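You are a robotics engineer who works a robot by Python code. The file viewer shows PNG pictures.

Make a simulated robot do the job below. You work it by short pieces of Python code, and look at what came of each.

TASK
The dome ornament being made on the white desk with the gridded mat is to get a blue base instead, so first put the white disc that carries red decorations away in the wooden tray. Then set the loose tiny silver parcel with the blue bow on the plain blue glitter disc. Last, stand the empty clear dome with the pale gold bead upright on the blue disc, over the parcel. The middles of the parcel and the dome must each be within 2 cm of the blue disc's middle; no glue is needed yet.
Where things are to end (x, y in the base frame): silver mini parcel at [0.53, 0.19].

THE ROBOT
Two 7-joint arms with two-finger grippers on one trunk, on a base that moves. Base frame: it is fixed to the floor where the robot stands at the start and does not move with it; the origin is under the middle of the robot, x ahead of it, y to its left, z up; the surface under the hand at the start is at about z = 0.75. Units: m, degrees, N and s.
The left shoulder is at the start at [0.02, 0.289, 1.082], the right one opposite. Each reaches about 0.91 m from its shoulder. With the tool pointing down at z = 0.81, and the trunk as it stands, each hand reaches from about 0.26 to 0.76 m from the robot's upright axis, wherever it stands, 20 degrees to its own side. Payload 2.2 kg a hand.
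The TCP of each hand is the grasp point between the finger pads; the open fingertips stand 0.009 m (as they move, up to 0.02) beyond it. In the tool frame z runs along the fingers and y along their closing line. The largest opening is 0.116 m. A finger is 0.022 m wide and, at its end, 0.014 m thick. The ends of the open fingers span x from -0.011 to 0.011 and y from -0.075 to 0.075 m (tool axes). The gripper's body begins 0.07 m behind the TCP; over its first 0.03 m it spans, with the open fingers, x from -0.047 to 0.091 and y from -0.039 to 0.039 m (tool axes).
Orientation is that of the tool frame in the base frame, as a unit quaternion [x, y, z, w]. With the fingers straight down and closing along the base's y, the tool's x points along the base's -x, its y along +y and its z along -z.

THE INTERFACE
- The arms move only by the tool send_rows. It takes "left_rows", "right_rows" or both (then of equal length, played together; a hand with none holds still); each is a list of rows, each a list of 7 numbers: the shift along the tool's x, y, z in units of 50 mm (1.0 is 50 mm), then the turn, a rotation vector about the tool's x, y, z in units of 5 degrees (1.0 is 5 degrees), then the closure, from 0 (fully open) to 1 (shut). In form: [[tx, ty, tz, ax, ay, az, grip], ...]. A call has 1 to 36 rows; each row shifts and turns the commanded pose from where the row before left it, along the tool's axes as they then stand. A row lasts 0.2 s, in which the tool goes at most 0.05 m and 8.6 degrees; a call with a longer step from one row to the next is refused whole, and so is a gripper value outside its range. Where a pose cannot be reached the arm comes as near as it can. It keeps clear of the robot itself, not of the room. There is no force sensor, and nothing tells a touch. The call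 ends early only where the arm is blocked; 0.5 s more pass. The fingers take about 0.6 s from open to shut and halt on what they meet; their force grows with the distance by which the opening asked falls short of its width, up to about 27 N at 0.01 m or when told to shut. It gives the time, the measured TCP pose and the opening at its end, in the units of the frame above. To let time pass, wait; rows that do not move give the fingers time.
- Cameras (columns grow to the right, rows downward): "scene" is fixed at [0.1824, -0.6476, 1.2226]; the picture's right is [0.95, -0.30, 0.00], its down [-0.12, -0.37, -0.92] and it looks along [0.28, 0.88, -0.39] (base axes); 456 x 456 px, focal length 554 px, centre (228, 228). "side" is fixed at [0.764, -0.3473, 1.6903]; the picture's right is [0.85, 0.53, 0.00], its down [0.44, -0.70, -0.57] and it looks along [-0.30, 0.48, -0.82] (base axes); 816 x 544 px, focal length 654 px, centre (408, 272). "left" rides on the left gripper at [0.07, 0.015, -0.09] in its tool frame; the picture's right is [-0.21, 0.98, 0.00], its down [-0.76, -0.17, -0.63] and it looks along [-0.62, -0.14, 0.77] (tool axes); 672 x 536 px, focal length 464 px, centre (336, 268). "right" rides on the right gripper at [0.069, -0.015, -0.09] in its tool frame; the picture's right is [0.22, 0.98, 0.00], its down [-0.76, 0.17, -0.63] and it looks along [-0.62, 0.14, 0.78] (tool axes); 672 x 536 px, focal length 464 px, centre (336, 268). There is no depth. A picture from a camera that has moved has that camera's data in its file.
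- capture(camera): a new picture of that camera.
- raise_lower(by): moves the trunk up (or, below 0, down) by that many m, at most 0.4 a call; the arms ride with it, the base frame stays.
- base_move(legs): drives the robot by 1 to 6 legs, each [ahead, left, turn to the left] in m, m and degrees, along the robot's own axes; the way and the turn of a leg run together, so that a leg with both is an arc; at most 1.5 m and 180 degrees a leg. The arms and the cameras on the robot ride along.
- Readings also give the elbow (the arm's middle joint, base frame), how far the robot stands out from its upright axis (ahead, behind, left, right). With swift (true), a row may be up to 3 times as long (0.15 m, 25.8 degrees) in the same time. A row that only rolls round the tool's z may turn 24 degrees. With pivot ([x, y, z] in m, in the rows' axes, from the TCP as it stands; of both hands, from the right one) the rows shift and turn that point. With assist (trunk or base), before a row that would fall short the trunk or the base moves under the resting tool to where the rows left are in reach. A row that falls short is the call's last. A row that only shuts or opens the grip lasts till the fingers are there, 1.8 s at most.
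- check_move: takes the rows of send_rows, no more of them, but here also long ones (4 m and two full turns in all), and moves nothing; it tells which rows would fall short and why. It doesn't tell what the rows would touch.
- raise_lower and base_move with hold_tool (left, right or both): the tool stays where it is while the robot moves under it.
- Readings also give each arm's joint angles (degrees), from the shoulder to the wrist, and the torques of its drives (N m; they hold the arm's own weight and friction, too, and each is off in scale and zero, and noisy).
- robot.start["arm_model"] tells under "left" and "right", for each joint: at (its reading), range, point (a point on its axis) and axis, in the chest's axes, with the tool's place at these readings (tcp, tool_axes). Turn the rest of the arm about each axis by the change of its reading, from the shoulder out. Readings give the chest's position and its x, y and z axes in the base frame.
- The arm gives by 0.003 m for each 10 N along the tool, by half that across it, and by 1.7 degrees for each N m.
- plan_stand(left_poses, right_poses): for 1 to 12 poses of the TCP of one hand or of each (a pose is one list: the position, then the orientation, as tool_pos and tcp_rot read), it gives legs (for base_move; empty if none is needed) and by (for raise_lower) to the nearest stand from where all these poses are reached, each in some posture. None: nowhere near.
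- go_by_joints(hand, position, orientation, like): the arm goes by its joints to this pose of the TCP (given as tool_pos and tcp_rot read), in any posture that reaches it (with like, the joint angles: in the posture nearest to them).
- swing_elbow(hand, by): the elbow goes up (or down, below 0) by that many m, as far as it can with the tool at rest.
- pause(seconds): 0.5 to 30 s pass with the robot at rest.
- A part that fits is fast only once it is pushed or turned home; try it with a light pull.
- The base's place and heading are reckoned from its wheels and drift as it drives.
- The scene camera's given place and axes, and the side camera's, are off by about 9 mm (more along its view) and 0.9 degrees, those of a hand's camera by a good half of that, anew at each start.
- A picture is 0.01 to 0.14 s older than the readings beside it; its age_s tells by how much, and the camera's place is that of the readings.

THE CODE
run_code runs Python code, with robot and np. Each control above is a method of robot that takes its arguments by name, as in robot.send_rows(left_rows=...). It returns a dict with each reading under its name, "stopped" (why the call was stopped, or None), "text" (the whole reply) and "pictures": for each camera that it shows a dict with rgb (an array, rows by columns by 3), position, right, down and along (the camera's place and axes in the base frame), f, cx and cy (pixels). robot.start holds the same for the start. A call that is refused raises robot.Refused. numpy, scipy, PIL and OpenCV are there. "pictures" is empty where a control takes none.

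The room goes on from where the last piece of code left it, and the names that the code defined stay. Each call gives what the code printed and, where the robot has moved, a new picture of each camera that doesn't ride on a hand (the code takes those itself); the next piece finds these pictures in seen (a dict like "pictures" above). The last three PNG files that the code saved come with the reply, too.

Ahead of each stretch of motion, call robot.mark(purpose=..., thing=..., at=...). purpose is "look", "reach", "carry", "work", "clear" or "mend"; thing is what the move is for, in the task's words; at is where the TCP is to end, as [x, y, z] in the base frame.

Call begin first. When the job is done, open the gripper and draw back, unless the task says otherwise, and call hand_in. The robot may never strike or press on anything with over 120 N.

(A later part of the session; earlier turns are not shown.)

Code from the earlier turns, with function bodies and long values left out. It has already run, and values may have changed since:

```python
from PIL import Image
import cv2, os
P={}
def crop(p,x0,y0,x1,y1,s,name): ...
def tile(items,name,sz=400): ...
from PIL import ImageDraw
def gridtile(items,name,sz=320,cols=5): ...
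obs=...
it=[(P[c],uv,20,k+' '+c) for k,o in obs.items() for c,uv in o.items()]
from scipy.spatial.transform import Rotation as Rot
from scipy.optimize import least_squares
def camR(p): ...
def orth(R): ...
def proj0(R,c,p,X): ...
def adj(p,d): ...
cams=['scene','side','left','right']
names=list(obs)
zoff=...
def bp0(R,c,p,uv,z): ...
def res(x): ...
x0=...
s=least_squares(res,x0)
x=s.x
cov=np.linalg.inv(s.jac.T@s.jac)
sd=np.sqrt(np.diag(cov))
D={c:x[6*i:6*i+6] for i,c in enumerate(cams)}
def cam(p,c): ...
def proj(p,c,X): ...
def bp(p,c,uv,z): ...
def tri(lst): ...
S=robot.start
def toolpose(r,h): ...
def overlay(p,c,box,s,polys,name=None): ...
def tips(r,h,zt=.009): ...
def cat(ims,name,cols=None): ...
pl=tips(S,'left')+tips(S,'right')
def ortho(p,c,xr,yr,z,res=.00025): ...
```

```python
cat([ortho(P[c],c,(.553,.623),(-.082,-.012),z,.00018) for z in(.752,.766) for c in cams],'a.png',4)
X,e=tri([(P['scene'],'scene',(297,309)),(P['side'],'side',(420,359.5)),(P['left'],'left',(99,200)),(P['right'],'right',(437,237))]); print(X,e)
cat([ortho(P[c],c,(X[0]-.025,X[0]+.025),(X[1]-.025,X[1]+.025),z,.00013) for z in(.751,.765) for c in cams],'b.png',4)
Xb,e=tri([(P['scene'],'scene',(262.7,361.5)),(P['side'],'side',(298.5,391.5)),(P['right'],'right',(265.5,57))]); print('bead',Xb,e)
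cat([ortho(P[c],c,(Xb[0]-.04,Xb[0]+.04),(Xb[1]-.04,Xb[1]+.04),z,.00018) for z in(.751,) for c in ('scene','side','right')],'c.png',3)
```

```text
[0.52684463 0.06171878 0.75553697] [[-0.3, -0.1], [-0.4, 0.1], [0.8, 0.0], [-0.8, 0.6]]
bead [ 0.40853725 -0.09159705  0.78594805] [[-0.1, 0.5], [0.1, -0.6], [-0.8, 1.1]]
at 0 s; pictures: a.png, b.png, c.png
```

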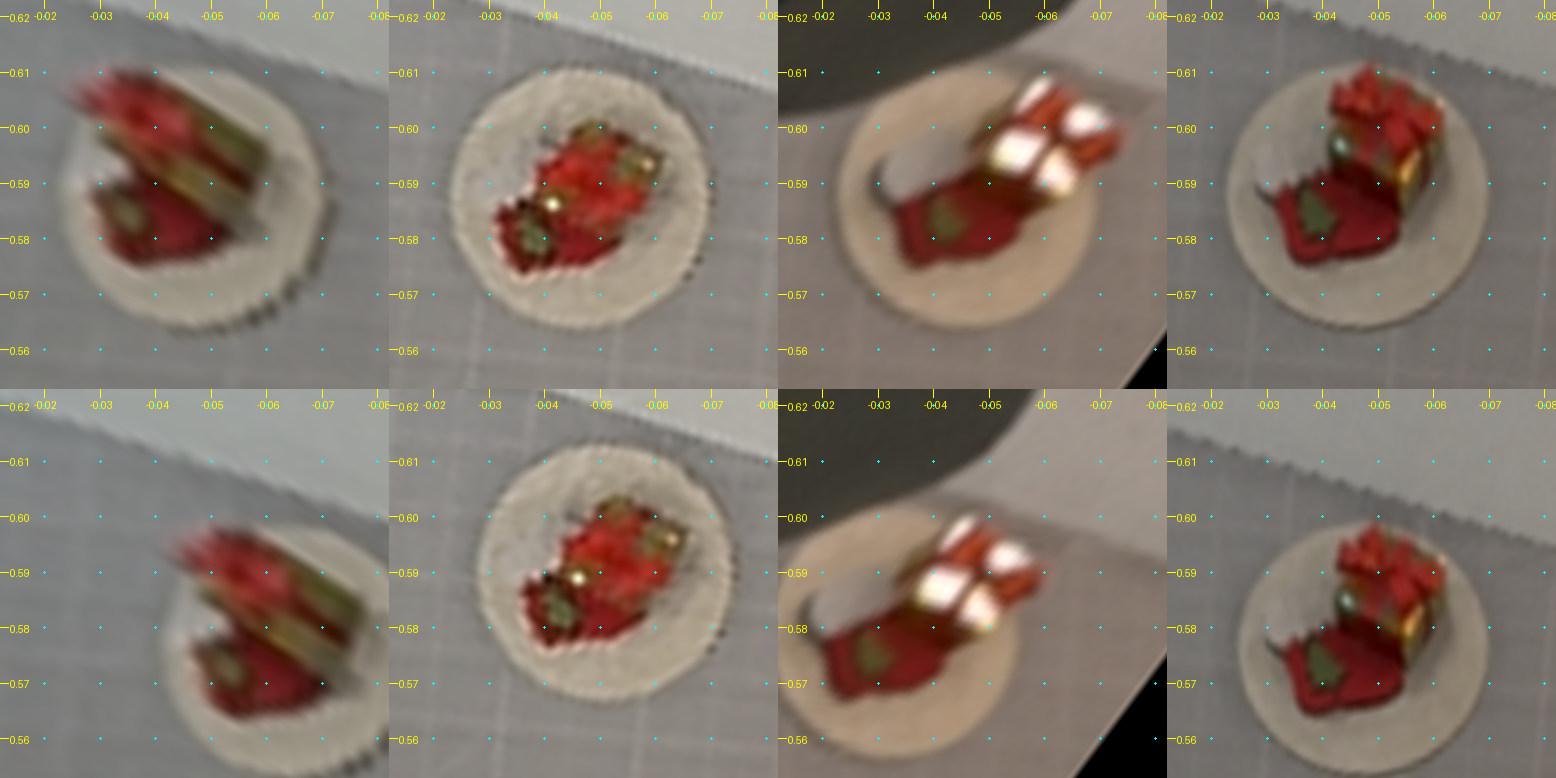

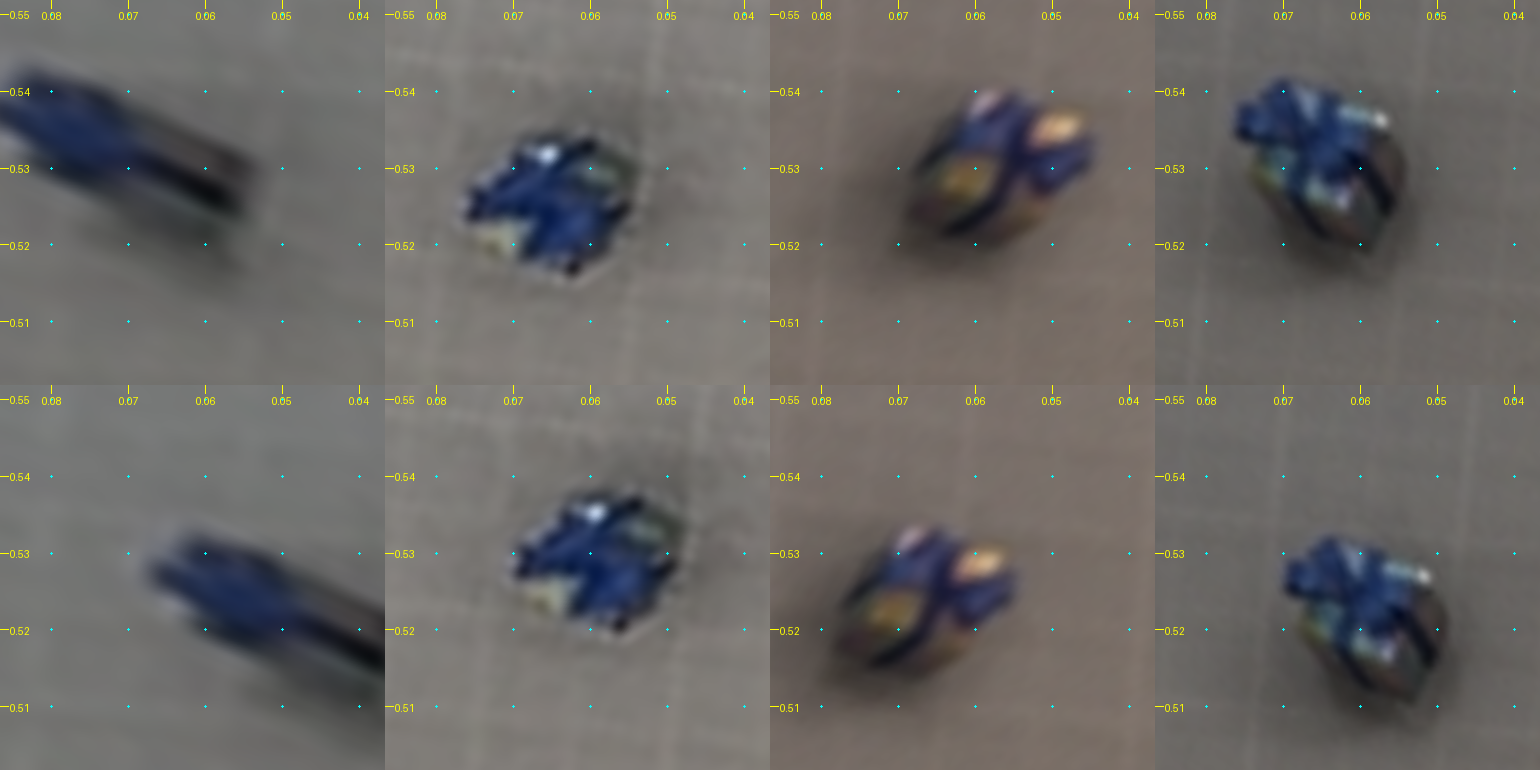

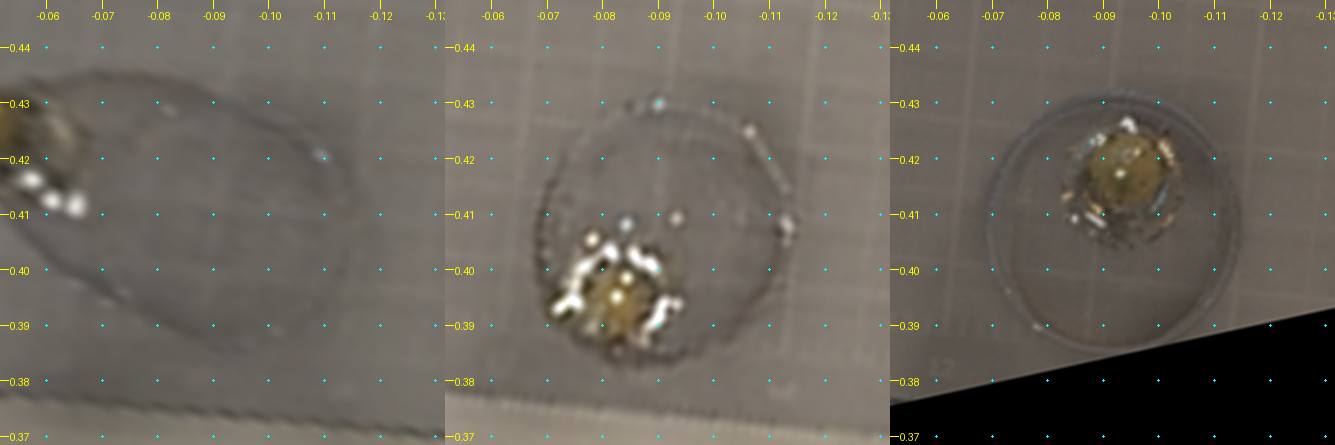

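```python
def boxw(c,yaw,a,b,z0,z1):
    R=Rot.from_euler('z',yaw,degrees=True).as_matrix()
    q=[np.array([c[0],c[1],0])+R@np.array([sx*a/2,sy*b/2,0]) for sx,sy in[(1,1),(-1,1),(-1,-1),(1,-1),(1,1)]]
    lo=[p+[0,0,z0] for p in q]; hi=[p+[0,0,z1] for p in q]
    return [lo,hi]+[[l,h] for l,h in zip(lo,hi)]
def circ(c,r,z): 
    t=np.linspace(0,2*np.pi,49); return np.stack([c[0]+r*np.cos(t),c[1]+r*np.sin(t),0*t+z],-1)
def view(p,c,X,half,polys,sz=390):
    uv=proj(p,c,np.array(X)); R,cc=cam(p,c); h=int(np.ceil(half*p['f']/((np.array(X)-cc)@R[:,2])))
    u,v=int(round(uv[0])),int(round(uv[1]))
    return overlay(p,c,(u-h,v-h,u+h,v+h),sz/(2*h),polys)
b=boxw((.527,.0615),-32,.012,.012,.751,.762)
cat([view(P[c],c,(.527,.0615,.757),.018,pl) for pl in([],b) for c in cams],'a.png',4)
b=boxw((.593,-.0515),-28,.014,.014,.753,.766)+[circ((.5876,-.0465),.0235,.752)]
cat([view(P[c],c,(.589,-.0475,.757),.028,pl) for pl in([],b) for c in cams],'b.png',4)
dc=(.4085,-.0917)
b=[circ(dc,r,.751+z) for r,z in[(.0228,0),(.0215,.01),(.017,.02),(.009,.028),(.005,.035)]]
cat([view(P[c],c,(*dc,.77),.035,pl,500) for pl in([],b) for c in ('scene','side','right')],'c.png',3)
```

```text
at 0 s; pictures: a.png, b.png, c.png
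```

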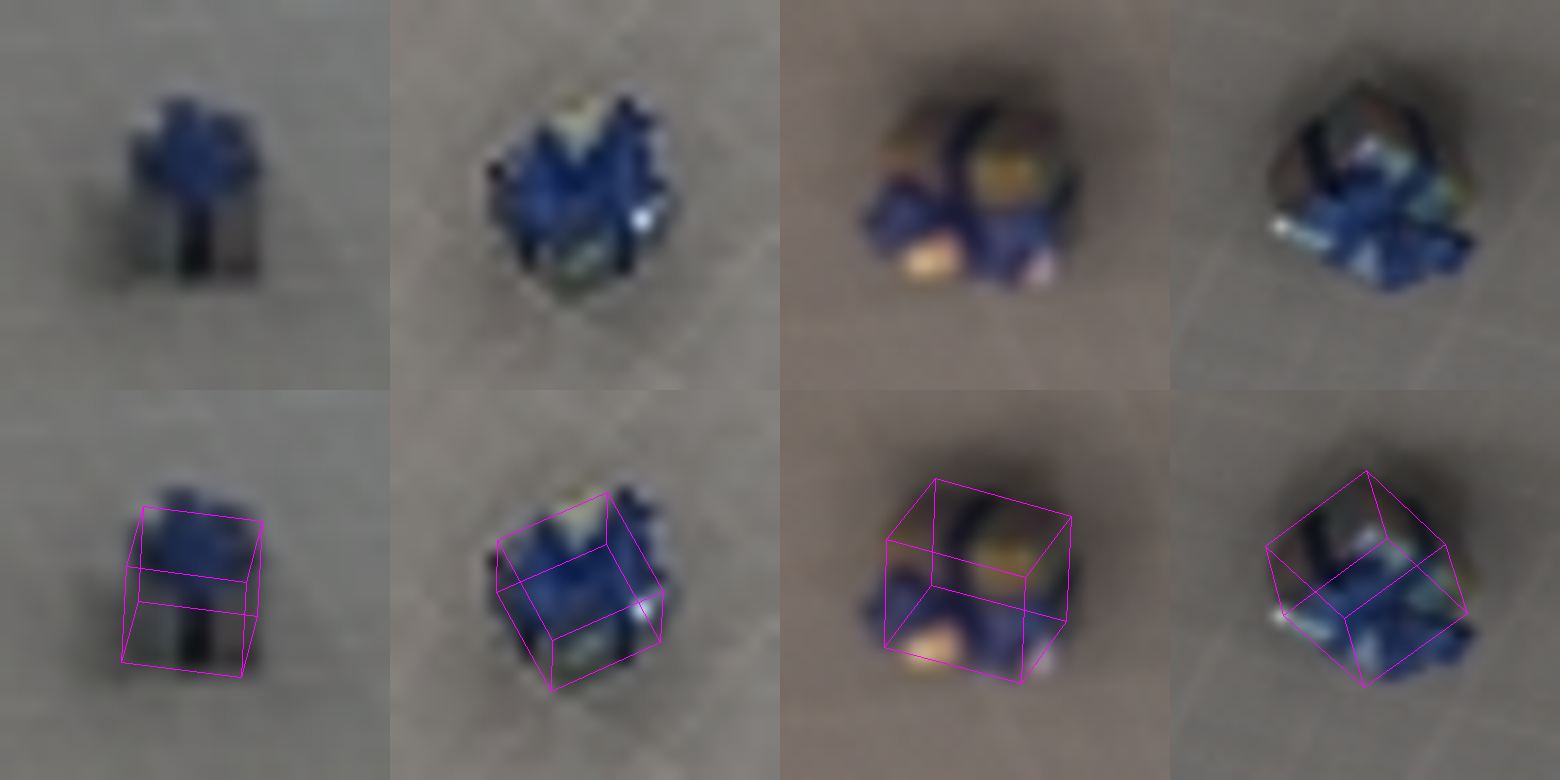

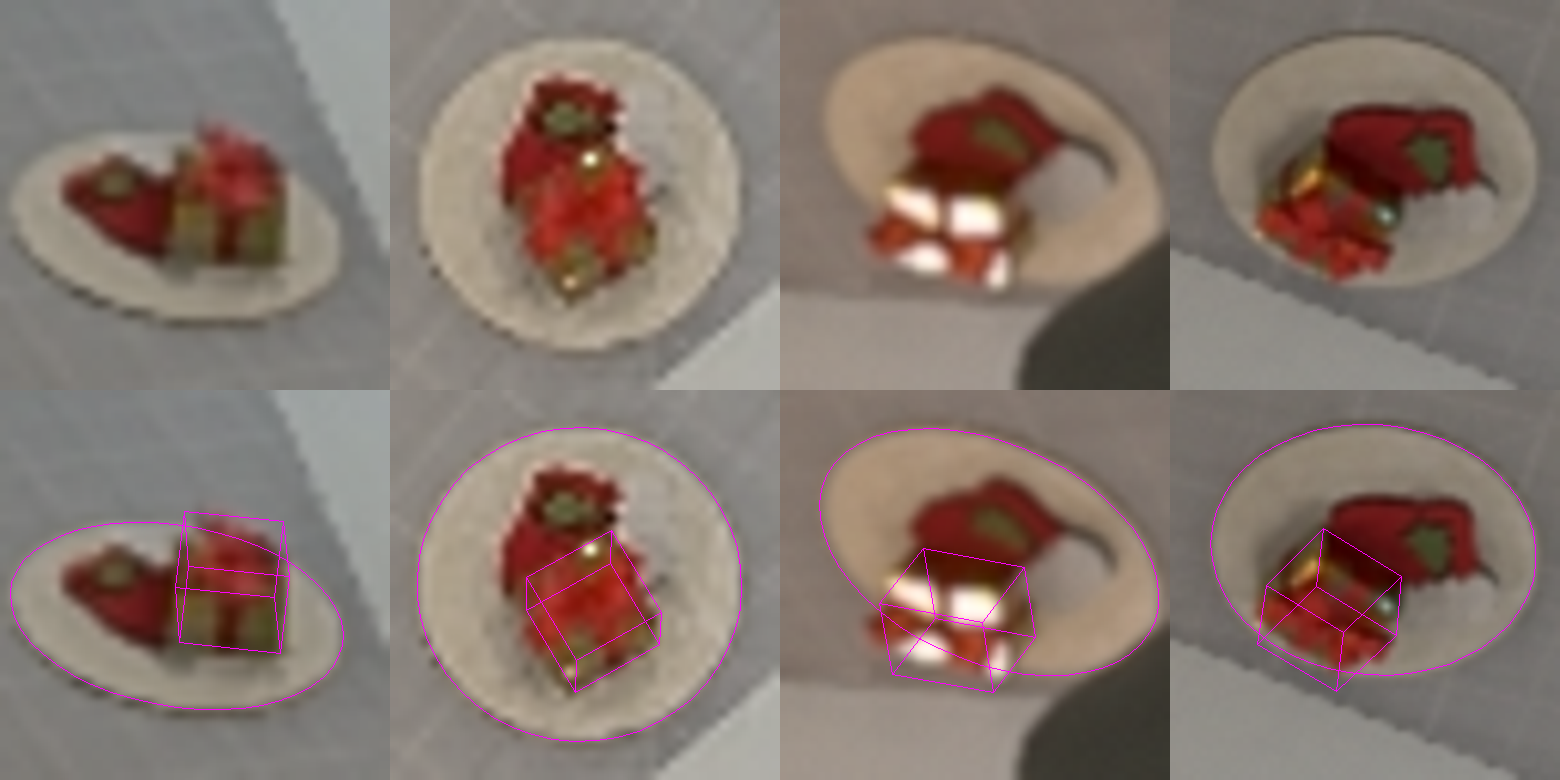

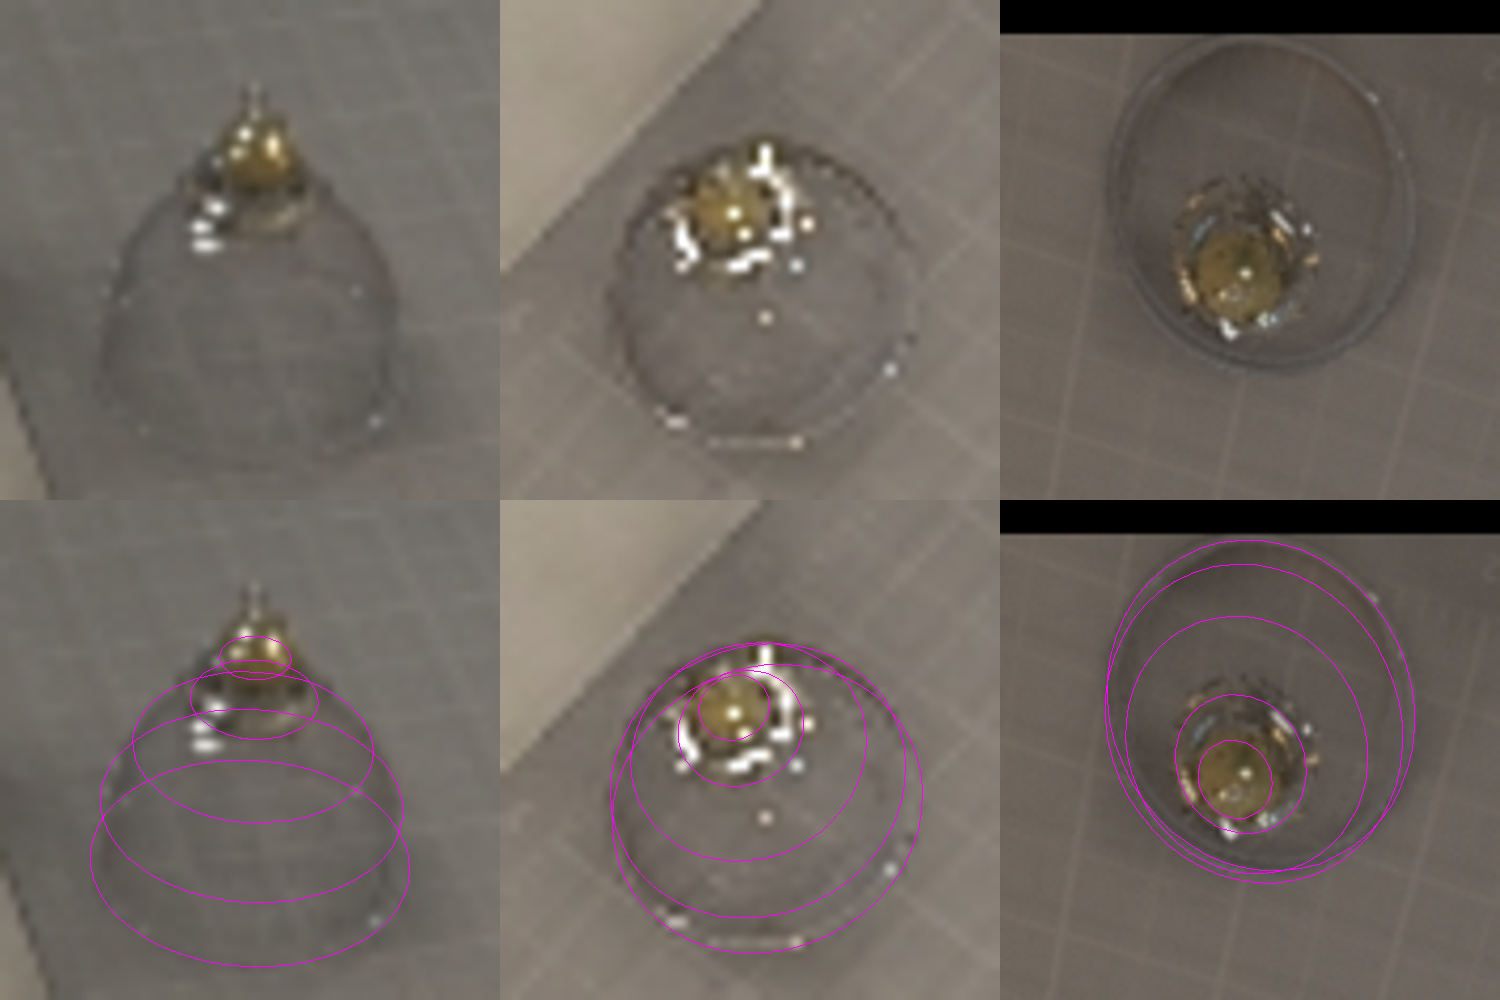

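```python
from scipy.spatial.transform import Slerp
R0=np.diag([-1.,1,-1])
def ori(yaw,tilt=0):
    # fingers down, heading yaw; tilt>0 leans the fingertips forward (away from the robot)
    return Rot.from_euler('z',yaw,degrees=True).as_matrix()@Rot.from_euler('y',-tilt,degrees=True).as_matrix()@R0
def rows_from(p,R,poses):
    rows=[]
    for q,Q,g in poses:
        d=R.T@(np.array(q)-p)/.05; a=np.degrees(Rot.from_matrix(R.T@Q).as_rotvec())/5
        rows.append([*map(float,d),*map(float,a),float(g)]); p,R=np.array(q),Q
    return rows
last=S
def chk(h,poses,r=None):
    p,R=toolpose(r or last,h)
    o=robot.check_move(**{h+'_rows':rows_from(p,R,poses)}); return o['text']
print(ori(0,15)[:,2])
for t in(0,6,10,14):
    print('L tilt',t,chk('left',[((.58,-.045,.84),ori(-25,t),.7),((.593,-.0515,.778),ori(-25,t),.7),((.593,-.05,.86),ori(-25,t),.7),((.72,.44,.86),ori(10,t),.7),((.728,.447,.78),ori(10,t),.7)]))
for t in(0,6,10,14):
    print('R tilt',t,chk('right',[((.4085,-.092,.83),ori(25,t),.4),((.4085,-.092,.773),ori(25,t),.4),((.4085,-.092,.83),ori(25,t),.4),((.528,.196,.83),ori(43,t),.4),((.528,.196,.775),ori(43,t),.4)]))
```

```text
[ 0.25881905  0.         -0.96592583]
L tilt 0 left hand would fall short: row 4, 5 (row 4: the arm is stretched; short by 0.023 m and 2.0 degrees; no clear posture reaches the last pose from here; it does with the base 0.1 m ahead and 0.0 to the left; it does with the tool turned by [5.0, -30.0, 0.0] degrees about the base axes; with assist the robot looks for a place from which the rows are in reach)
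L tilt 6 left hand would fall short: row 5 (row 5: the arm is stretched; short by 0.016 m and 0.0 degrees; the last pose is in reach with the trunk moved by -0.05 m; with assist the robot looks for a place from which the rows are in reach)
L tilt 10 every row is in reach
L tilt 14 every row is in reach
R tilt 0 right hand would fall short: row 4, 5 (row 4: joint 2 at its end (1 is at the shoulder); short by 0.026 m and 2.0 degrees; no clear posture reaches the last pose from here; it does with the base 0.071 m ahead and 0.071 to the left; it does with the tool turned by [30.0, -1.0, 0.0] degrees about the base axes; with assist the robot looks for a place from which the rows are in reach)
R tilt 6 right hand would fall short: row 4, 5 (row 4: joint 2 at its end (1 is at the shoulder); short by 0.004 m and 0.0 degrees; no clear posture reaches the last pose from here; it does with the base 0.071 m ahead and 0.071 to the left; it does with the tool turned by [15.0, -1.0, 1.0] degrees about the base axes; with assist the robot looks for a place from which the rows are in reach)
R tilt 10 every row is in reach
R tilt 14 every row is in reach
at 0 s; pictures: scene, side
```

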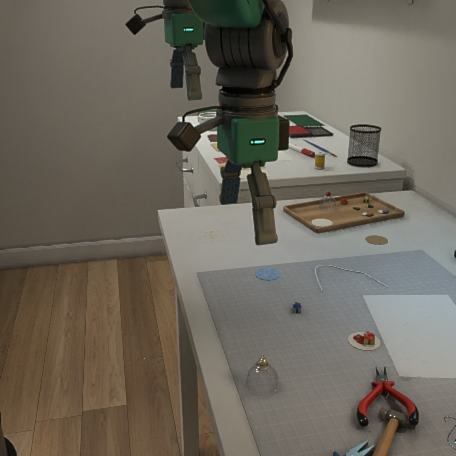

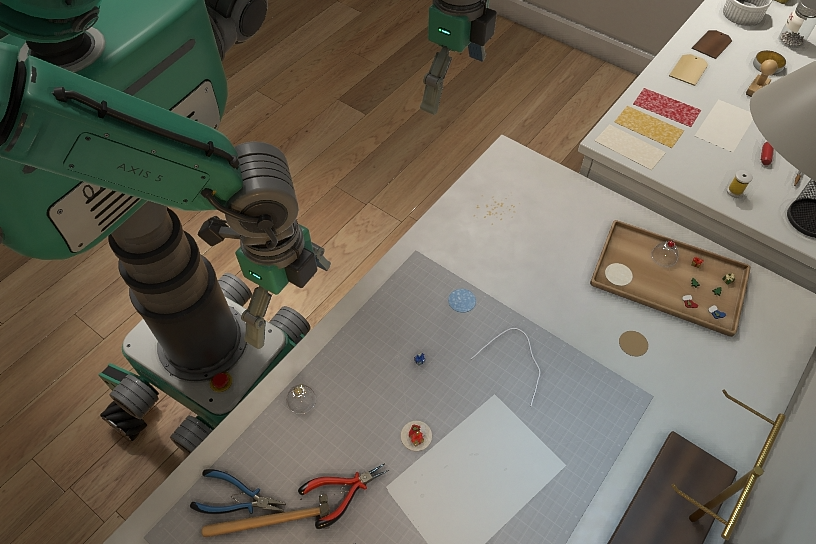

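```python
for x in(.56,.53,.50,.46):
    print(x,chk('left',[((.58,-.045,.84),ori(-25,10),.7),((x,-.0515,.778),ori(-25,10),.7)]))
AM=S['arm_model']
def fk(h,q,r=None):
    m=AM[h]; r=r or last
    Rt=np.eye(3); tt=np.zeros(3); pts=[]
    for a,p,q0,qq in zip(m['axis'],m['point'],m['at'],q):
        a=np.array(a); a=a/np.linalg.norm(a); p=np.array(p)
        pts.append(Rt@p+tt)
        Rj=Rot.from_rotvec(a*np.radians(qq-q0)).as_matrix()
        tt=Rt@(p-Rj@p)+tt; Rt=Rt@Rj
    C=np.array(r['chest axes']).T; c=np.array(r['chest position'])
    return c+C@(Rt@np.array(m['tcp'])+tt), C@Rt@np.array(m['tool_axes']).T, c+np.array(pts)@C.T
def ik(h,p,R,q0):
    rg=np.array(AM[h]['range']); q0=np.clip(q0,rg[:,0]+.01,rg[:,1]-.01)
    def f(q):
        a,B,_=fk(h,q); return np.r_[(a-p)*1000,Rot.from_matrix(orth(B).T@R).as_rotvec()*300,(q-q0)*.01]
    s=least_squares(f,q0,bounds=(rg[:,0],rg[:,1])); return s.x,np.linalg.norm(s.fun[:6])
q=np.array(S['left_joint angles'])
for p,R in[((.5,.14,.95),ori(-12,5)),((.593,-.0515,.778),ori(-25,10))]:
    q,e=ik('left',np.array(p),R,q); print(q.round(),e); print(fk('left',q)[2].round(3))
print(fk('right',S['right_joint angles'])[2].round(3))
```

```text
0.56 every row is in reach
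0.53 every row is in reach
0.5 left hand would fall short: row 2 (row 2: the arm would meet the other arm; short by 0.021 m and 0.0 degrees; another posture of the arm reaches the last pose; with assist the robot looks for a place from which the rows are in reach)
0.46 left hand would fall short: row 2 (row 2: the arm would meet the other arm; short by 0.067 m and 0.0 degrees; the last pose is in reach with the trunk moved by 0.2 m; with assist the robot looks for a place from which the rows are in reach)
[150. -16.   9. 102.  13. -41.  -6.] 0.0006001520184914009
[[0.02  0.215 1.082]
 [0.02  0.288 1.082]
 [0.073 0.258 1.173]
 [0.222 0.183 1.368]
 [0.319 0.164 1.315]
 [0.482 0.144 1.157]
 [0.487 0.143 1.102]]
[111. -23.  22.  60. -20. -41.  17.] 0.00485540856538798
[[ 0.02   0.215  1.082]
 [ 0.02   0.288  1.082]
 [ 0.114  0.245  1.117]
 [ 0.339  0.135  1.172]
 [ 0.424  0.076  1.127]
 [ 0.56  -0.036  0.982]
 [ 0.569 -0.04   0.928]]
[[ 0.02  -0.216  1.082]
 [ 0.02  -0.289  1.082]
 [ 0.07  -0.283  1.179]
 [ 0.207 -0.248  1.393]
 [ 0.281 -0.181  1.342]
 [ 0.393 -0.055  1.188]
 [ 0.393 -0.055  1.133]]
at 0 s; pictures: scene, side
```

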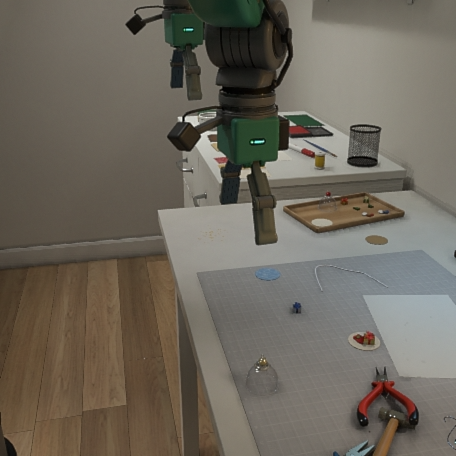

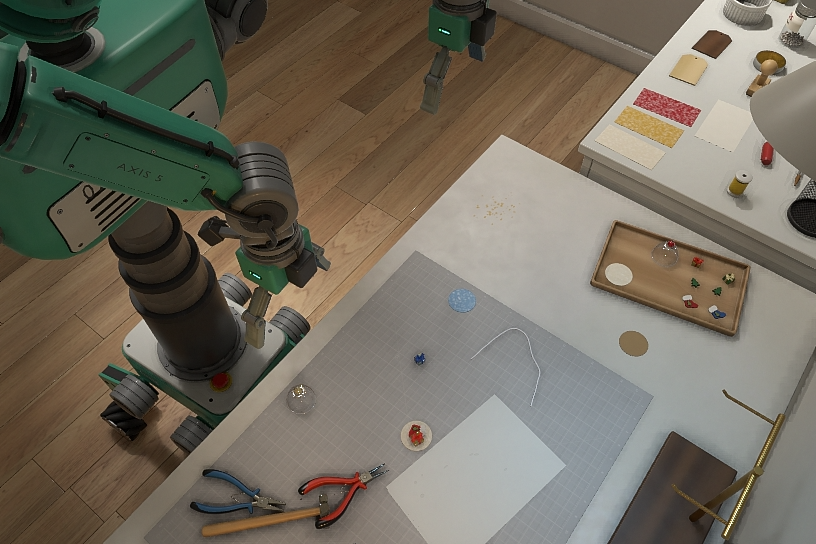

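```python
from math import comb
def bez(C,t):
    n=len(C)-1; return sum(comb(n,i)*(1-t)**(n-i)*t**i*np.array(c,float) for i,c in enumerate(C))
def path(p0,Ra,ctrl,Rb,g0,g1,vmax=.04,nmin=3,rspan=(0,1),gspan=(0,.8),rmax=7.5):
    C=[p0]+list(ctrl); ts=np.linspace(0,1,400); pts=np.array([bez(C,t) for t in ts])
    s=np.r_[0,np.cumsum(np.linalg.norm(np.diff(pts,axis=0),axis=1))]; L=s[-1]
    sl=Slerp([0,1],Rot.from_matrix([Ra,Rb]))
    for n in range(nmin,60):
        u=(np.arange(n)+.5)/n; w=np.minimum(1,np.minimum(u/.25,(1-u)/.35)*.8+.2); u=np.cumsum(w)/w.sum()
        out=[]
        for k in u:
            q=np.array([np.interp(k*L,s,pts[:,j]) for j in range(3)])
            a=np.clip((k-rspan[0])/(rspan[1]-rspan[0]),0,1); b=np.clip((k-gspan[0])/(gspan[1]-gspan[0]),0,1)
            out.append((q,sl(a).as_matrix(),g0+(g1-g0)*b))
        rw=np.array(rows_from(p0,Ra,out))
        if np.linalg.norm(rw[:,:3],axis=1).max()*.05<=vmax and np.linalg.norm(rw[:,3:6],axis=1).max()*5<=rmax: return out
G={'left':0.,'right':0.}
def show(r):
    print('stopped',r['stopped'],'t',r['time_s'])
    for h in('left','right'):
        p,R=toolpose(r,h); print(h,p,'z',R[:,2].round(3),'y',R[:,1].round(3),'gap',r[h+'_finger_gap'],r[h+'_joint angles'])
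    print('chest',r['chest position'],'base',r['robot x, y, heading'])
def go(h,poses,check=True,**kw):
    global last
    p,R=toolpose(last,h); rows=rows_from(p,R,poses)
    if check:
        t=robot.check_move(**{h+'_rows':rows})['text']
        if 'every row is in reach' not in t: print('NOT SENT:',t); return None
    last=robot.send_rows(**{h+'_rows':rows},**kw); G[h]=poses[-1][2]; show(last); return last
shots=[]
def snap(cs=('scene','side','left','right')):
    o={}
    for c in cs:
        r=robot.capture(camera=c); o[c]=r['pictures'][c]
    o['r']=last; shots.append(o); return o
shots.append({**P,'r':S})
Rg=ori(-25,10); zt=Rg[:,2]
tgt=np.array([.5928,-.0515,.762])
hover=tgt-.017*zt-.04*zt
p,R=toolpose(last,'left')
ps=path(p,R,[(.56,.22,1.0),(.60,0.0,.90),hover],Rg,0,.7)
print(len(ps),hover)
robot.mark(purpose='reach',thing='white disc with red decorations',at=list(map(float,tgt-.017*zt)))
if go('left',ps):
    A=snap(); Image.fromarray(A['left']['rgb']).resize((1344,1072),Image.BICUBIC).save('l.png'); Image.fromarray(A['right']['rgb']).save('r.png')
```

```text
17 [ 0.58382941 -0.04731695  0.81813404]
stopped None t 4.6
left [ 0.5839 -0.0476  0.8211] z [ 0.157 -0.075 -0.985] y [ 0.422  0.907 -0.002] gap 0.034 [115.9, -17.2, 31.8, 66.9, -32.6, -43.6, 25.2]
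right [ 0.3963 -0.0549  0.9783] z [ 0.  0. -1.] y [-0.002  1.     0.   ] gap 0.1141 [152.9, -3.5, 37.6, 110.2, -18.7, -47.3, 48.4]
chest [0.0051, -0.0009, 1.0811] base [0.0012, -0.0011, -0.2]
at 5 s; pictures: scene, side, l.png, r.png
```

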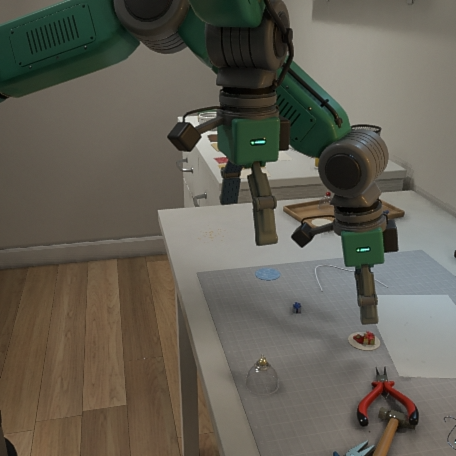

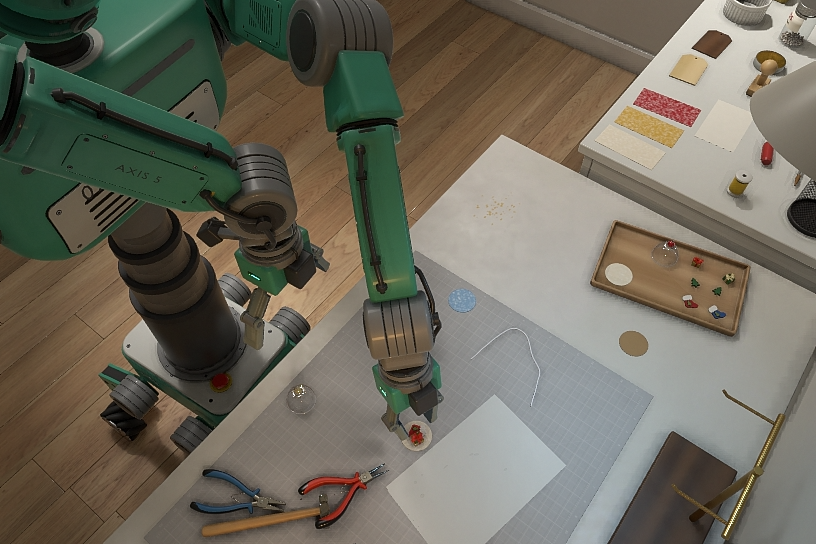

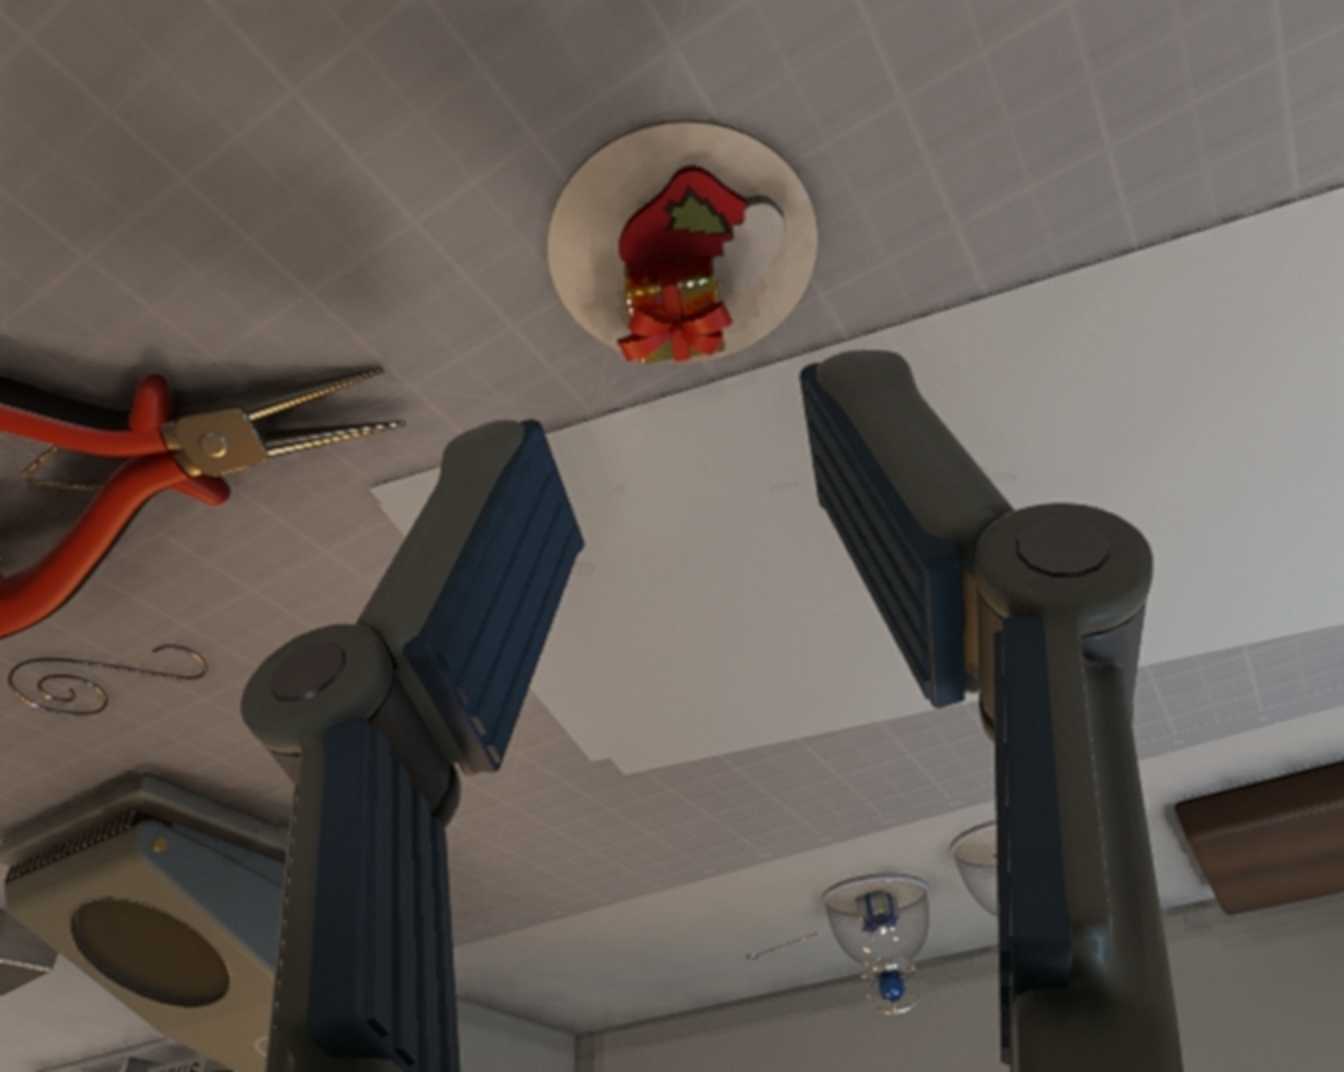

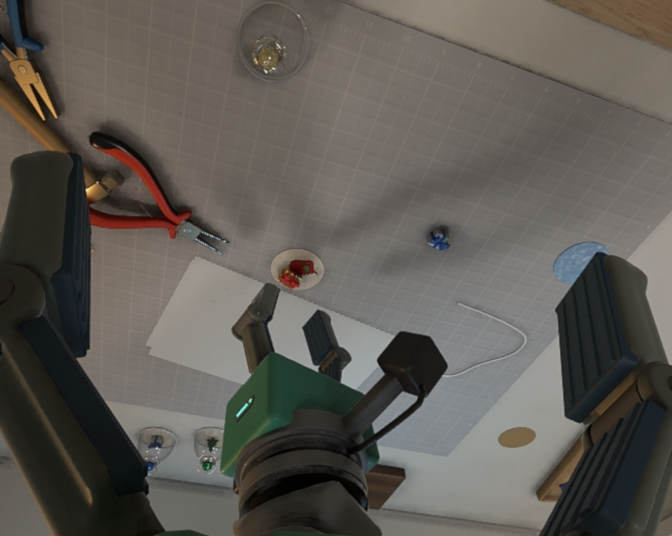

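```python
pl=tips(last,'left',.02)
t,R=toolpose(last,'left'); tp=t+.02*R[:,2]
cat([view(A[c],c,tp,.04,q,520) for q in([],pl) for c in('scene','right','left')],'a.png',3)
it=[(A['left'],uv,15,'x') for uv in[(270.5,212),(291.5,271.5),(400.5,186),(409,251.5),(185,244),(341.5,120)]]
gridtile(it,'b.png',cols=3,sz=400)
cat([ortho(A['left'],'left',(.553,.623),(-.082,-.012),z,.00012) for z in(.752,.764)],'c.png')
```

```text
at 5 s; pictures: a.png, b.png, c.png
```

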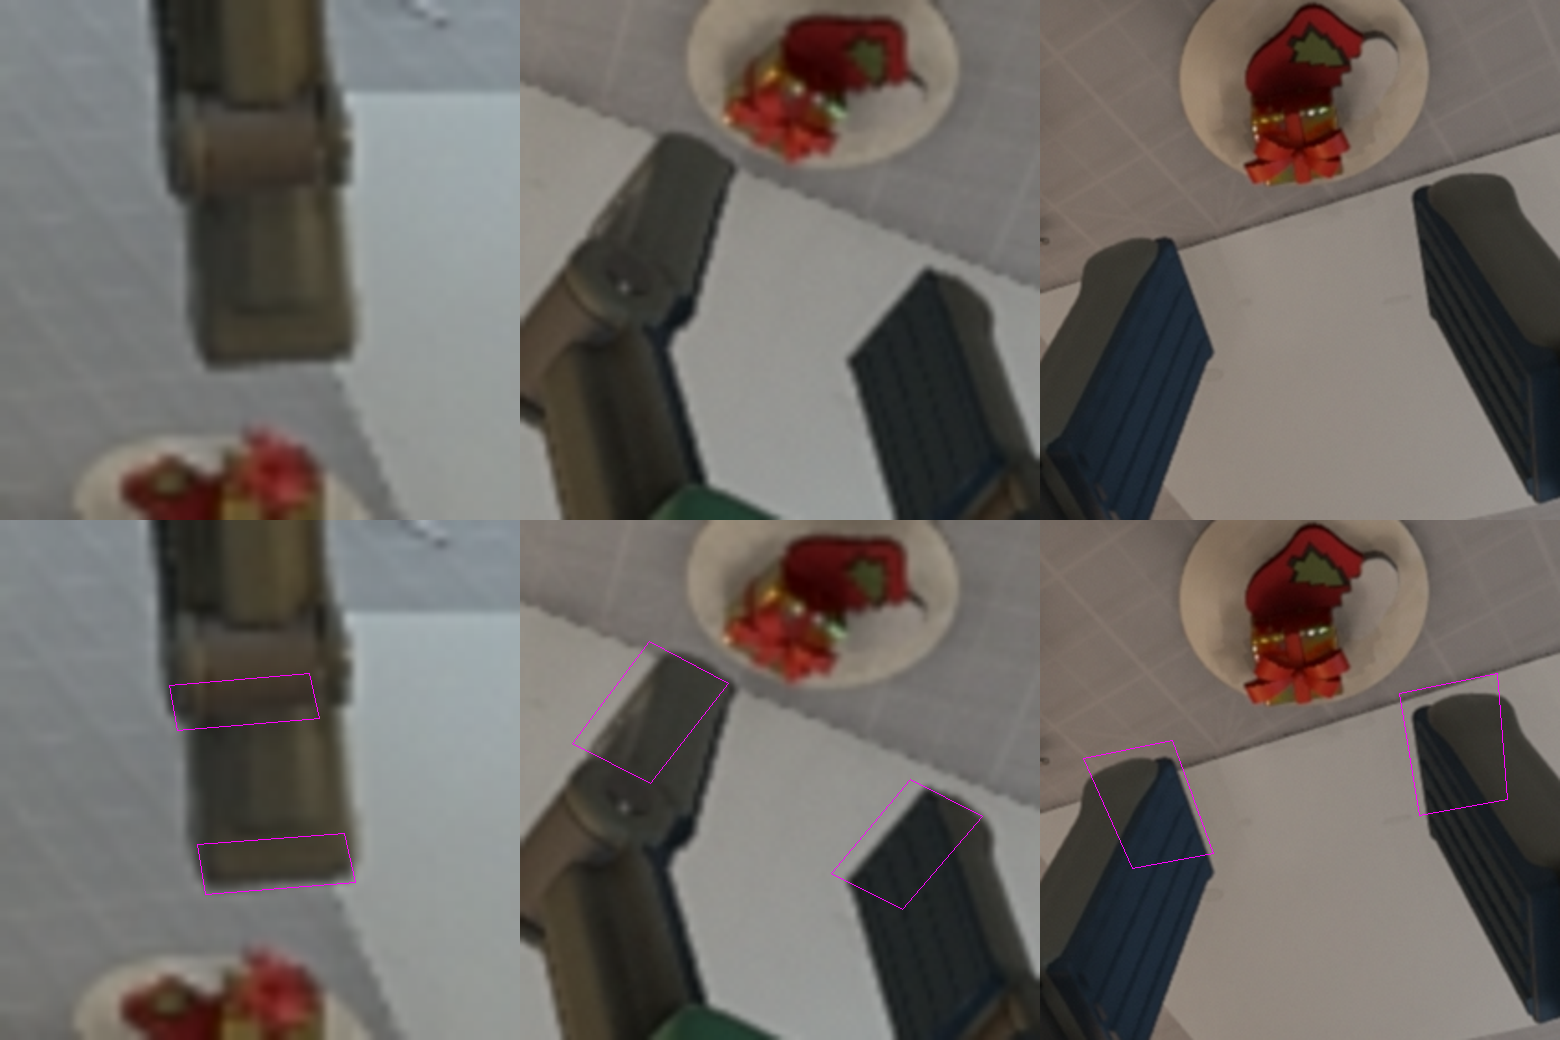

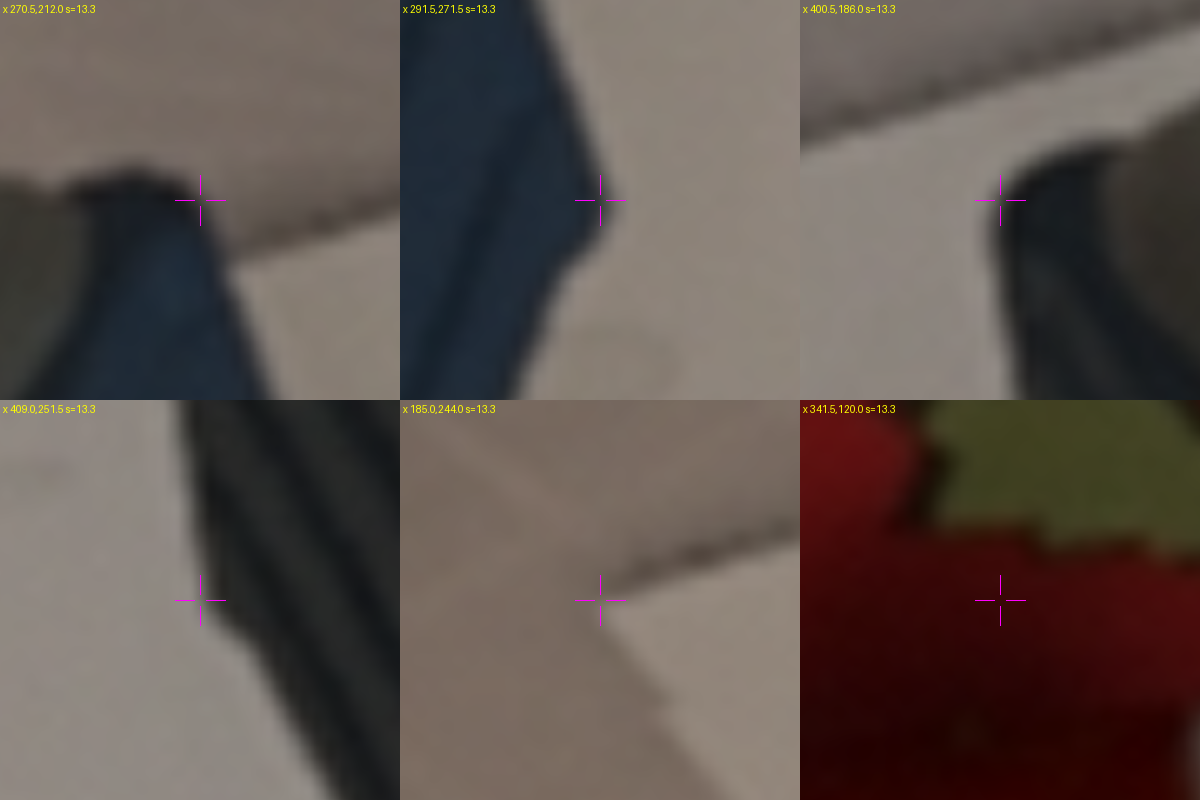

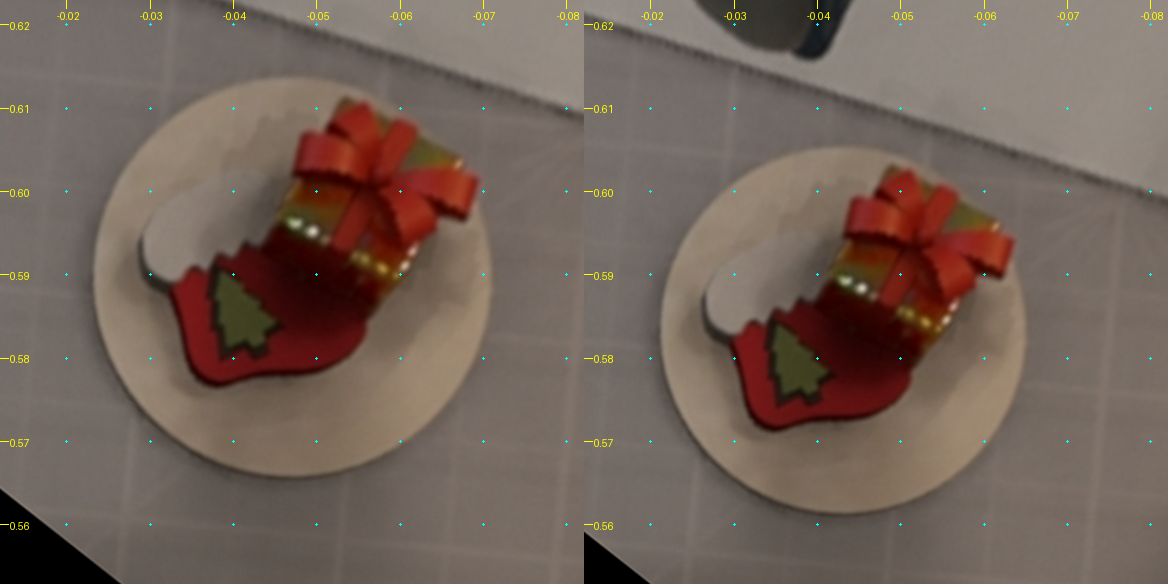

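```python
from scipy.ndimage import map_coordinates, gaussian_filter
def rim(p,c,cen,r,z,w=.003,n=48,chan=None,sign=-1,skip=None):
    img=p['rgb'].astype(float); g=img.mean(2) if chan is None else chan(img)
    out=[]
    for t in np.linspace(0,2*np.pi,n,endpoint=False):
        rs=np.linspace(r-w,r+w,61); X=np.stack([cen[0]+rs*np.cos(t),cen[1]+rs*np.sin(t),0*rs+z],-1); uv=proj(p,c,X)
        if uv.min()<1 or uv[:,0].max()>g.shape[1]-1 or uv[:,1].max()>g.shape[0]-1: continue
        v=map_coordinates(g,[uv[:,1]-.5,uv[:,0]-.5],order=3); d=gaussian_filter(np.gradient(v),2)*sign
        i=np.argmax(d)
        if 3<i<57: out.append(uv[i])
    return np.array(out)
CO=[]  # (shot, cam, circle name, pts)
for si,c,cen in[(0,'scene',(.5876,-.0465)),(0,'side',(.5876,-.0465)),(0,'left',(.5876,-.0465)),(0,'right',(.5876,-.0465)),(1,'right',(.5876,-.0465)),(1,'left',(.5897,-.0471))]:
    CO.append((si,c,'deco',rim(shots[si][c],c,cen,.0235,.752,w=.0022)))
PO=[(0,c,k,uv) for k,o in obs.items() if k!='deco' for c,uv in o.items()]
PO+=[(1,'left','papC',(184.8,243.7))]
# pad tip corners: (shot, cam, hand, sx, sy, uv)
def unview(p,c,X,half,sz,xy):
    uv=proj(p,c,np.array(X)); R,cc=cam(p,c); h=int(np.ceil(half*p['f']/((np.array(X)-cc)@R[:,2])))
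    return (round(uv[0])-h+xy[0]*2*h/sz, round(uv[1])-h+xy[1]*2*h/sz)
FO=[(1,'left','left',1,-1,(270,210.8)),(1,'left','left',-1,-1,(292.3,272.5)),(1,'left','left',1,1,(399.8,184.5)),(1,'left','left',-1,1,(409.3,253))]
for sx,sy,xy in[(1,-1,(737-520,166)),(1,1,(928-520,267)),(-1,1,(846-520,361))]:
    FO.append((1,'right','left',sx,sy,unview(A['right'],'right',tp,.04,520,xy)))
# right camera landmarks in shot 1
gridtile([(A['right'],uv,12,k) for k,uv in[('papA?',(195,256)),('wireA',(457,303)),('brown',(517,437.5)),('matB',(446.5,456))]],'b.png',cols=4)
def bundle(verbose=True):
    global D,SOL
    pn=sorted({k for _,_,k,_ in PO}); cn=sorted({k for _,_,k,_ in CO})
    hs=sorted({(si,c) for si,c,*_ in PO+CO+FO if c in('left','right')}|{(f[0],f[2]) for f in FO})
    fs=sorted({(f[0],f[2]) for f in FO})
    idx={}; x0=[]
    def add(k,v): idx[k]=slice(len(x0),len(x0)+len(v)); x0.extend(v)
    for c in cams: add(c,D[c])
    add('z0',[.751]); add('w',[.0105])
    for k in pn:
        si,c,_,uv=[o for o in PO if o[2]==k][0]; add(('p',k),bp(shots[si][c],c,uv,.752))
    for k in cn:
        si,c,_,pts=[o for o in CO if o[2]==k][0]; Q=np.array([bp(shots[si][c],c,u,.752) for u in pts]); add(('c',k),[*Q.mean(0),.0235])
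    for h in hs: add(('h',h),np.zeros(6))
    for f in fs: add(('f',f),[.019,0])
    def camp(x,si,c):
        R,cc=adj(shots[si][c],x[idx[c]])
        if c in('left','right'):
            e=x[idx[('h',(si,c))]]; t=np.array(shots[si]['r'][c+'_tool_pos']); E=Rot.from_rotvec(e[3:]).as_matrix()
            R=E@R; cc=t+E@(cc-t)+e[:3]
        return R,cc
    def res(x):
        r=[]; z0=x[idx['z0']][0]; w=x[idx['w']][0]; r.append([(w-.0105)/.0005])
        for c in cams:
            s=1 if c in('scene','side') else .55; d=x[idx[c]]
            r+=[d[:3]/(s*np.array([.004,.004,.007])),d[3:]/np.radians(.55*s)]
        for h in hs: e=x[idx[('h',h)]]; r+=[e[:3]/.0005,e[3:]/np.radians(.1)]
        CP={k:camp(x,*k) for k in {(o[0],o[1]) for o in PO+CO+FO}}
        for si,c,k,uv in PO: r.append((proj0(*CP[si,c],shots[si][c],x[idx[('p',k)]])-uv)/.5)
        for k in pn:
            if k in zoff: r.append([(x[idx[('p',k)]][2]-z0-zoff[k])/.0008])
        for si,c,k,pts in CO:
            R,cc=CP[si,c]; p=shots[si][c]; q=x[idx[('c',k)]]
            d=np.c_[(pts[:,0]-p['cx'])/p['f'],(pts[:,1]-p['cy'])/p['f'],np.ones(len(pts))]@R.T
            lam=(q[2]-cc[2])/d[:,2]; X=cc+d*lam[:,None]
            r.append((np.linalg.norm(X[:,:2]-q[:2],axis=1)-q[3])/(lam/p['f']*1.2))
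        for k in cn:
            if k in zoff: r.append([(x[idx[('c',k)]][2]-z0-zoff[k])/.0008])
        for si,c,h,sx,sy,uv in FO:
            t,R=toolpose(shots[si]['r'],h); e=x[idx[('h',(si,h))]]; zt,dg=x[idx[('f',(si,h))]]
            X=t+e[:3]+Rot.from_rotvec(e[3:]).as_matrix()@R@np.array([sx*w,sy*(shots[si]['r'][h+'_finger_gap']+dg)/2,zt])
            r.append((proj0(*CP[si,c],shots[si][c],X)-uv)/.8)
        for f in fs: zt,dg=x[idx[('f',f)]]; r.append([(zt-.019)/.002,dg/.003])
        return np.concatenate(r)
    s=least_squares(res,np.array(x0,float),loss='soft_l1',x_scale='jac'); x=s.x
    sd=np.sqrt(np.diag(np.linalg.inv(s.jac.T@s.jac)))
    D={c:x[idx[c]] for c in cams}; SOL={k:x[v] for k,v in idx.items()}
    print('cost',s.cost,len(s.fun))
    for k,v in idx.items():
        if k in cams or k[0]=='h': print(k,(x[v][:3]*1000).round(1),np.degrees(x[v][3:]).round(2))
        else: print(k,x[v].round(4),sd[v].round(4))
PO+=[(1,'right','papC',(195.2,255.8)),(1,'right','wireA',(457,303)),(1,'right','brown',(517,437.5)),(1,'right','matB',(446.5,456))]
bundle()
zd=SOL[('c','deco')][2]
cat([ortho(A['left'],'left',(.553,.623),(-.082,-.012),z,.00012) for z in(zd,zd+.011)],'c.png')
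```

```text
cost 28.4844337696139 436
scene [ 3.5 -7.4  2.1] [-0.39  0.03  0.11]
side [1.7 2.6 0.4] [-0.23 -0.24  0.09]
left [-0.5 -3.   0.6] [0.06 0.01 0.29]
right [-1.7 -0.7  0.6] [-0.17  0.36  0.24]
z0 [0.752] [0.0023]
w [0.011] [0.0002]
('p', 'blue') [0.5283 0.1947 0.7531] [0.0011 0.0008 0.0024]
('p', 'brown') [0.8035 0.2707 0.7506] [0.0017 0.0011 0.0024]
('p', 'matA') [0.4069 0.2432 0.7516] [0.001  0.0008 0.0024]
('p', 'matB') [0.8631 0.1987 0.7518] [0.0017 0.0011 0.0024]
('p', 'papA') [0.6549 0.0728 0.7529] [0.0011 0.0008 0.0023]
('p', 'papB') [0.7937 0.0292 0.7531] [0.0014 0.001  0.0024]
('p', 'papC') [ 0.5908 -0.1345  0.7525] [0.0009 0.0009 0.0023]
('p', 'wdisc') [0.7326 0.3824 0.7549] [0.0018 0.0011 0.0026]
('p', 'wireA') [0.5954 0.1059 0.7537] [0.001  0.0007 0.0023]
('p', 'wireB') [0.7108 0.0835 0.7535] [0.0013 0.0009 0.0024]
('c', 'deco') [ 0.5876 -0.0468  0.7533  0.0233] [0.0009 0.0007 0.0023 0.0001]
('h', (0, 'left')) [ 0.  -0.   0.1] [ 0.04  0.   -0.04]
('h', (0, 'right')) [ 0.   0.3 -0.2] [ 0.07  0.02 -0.05]
('h', (1, 'left')) [-0.1  0.1 -0.1] [-0.02 -0.    0.  ]
('h', (1, 'right')) [-0.  -0.4  0.1] [-0.02 -0.03  0.05]
('f', (1, 'left')) [0.017  0.0007] [0.0022 0.0004]
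at 5 s; pictures: b.png, c.png
```

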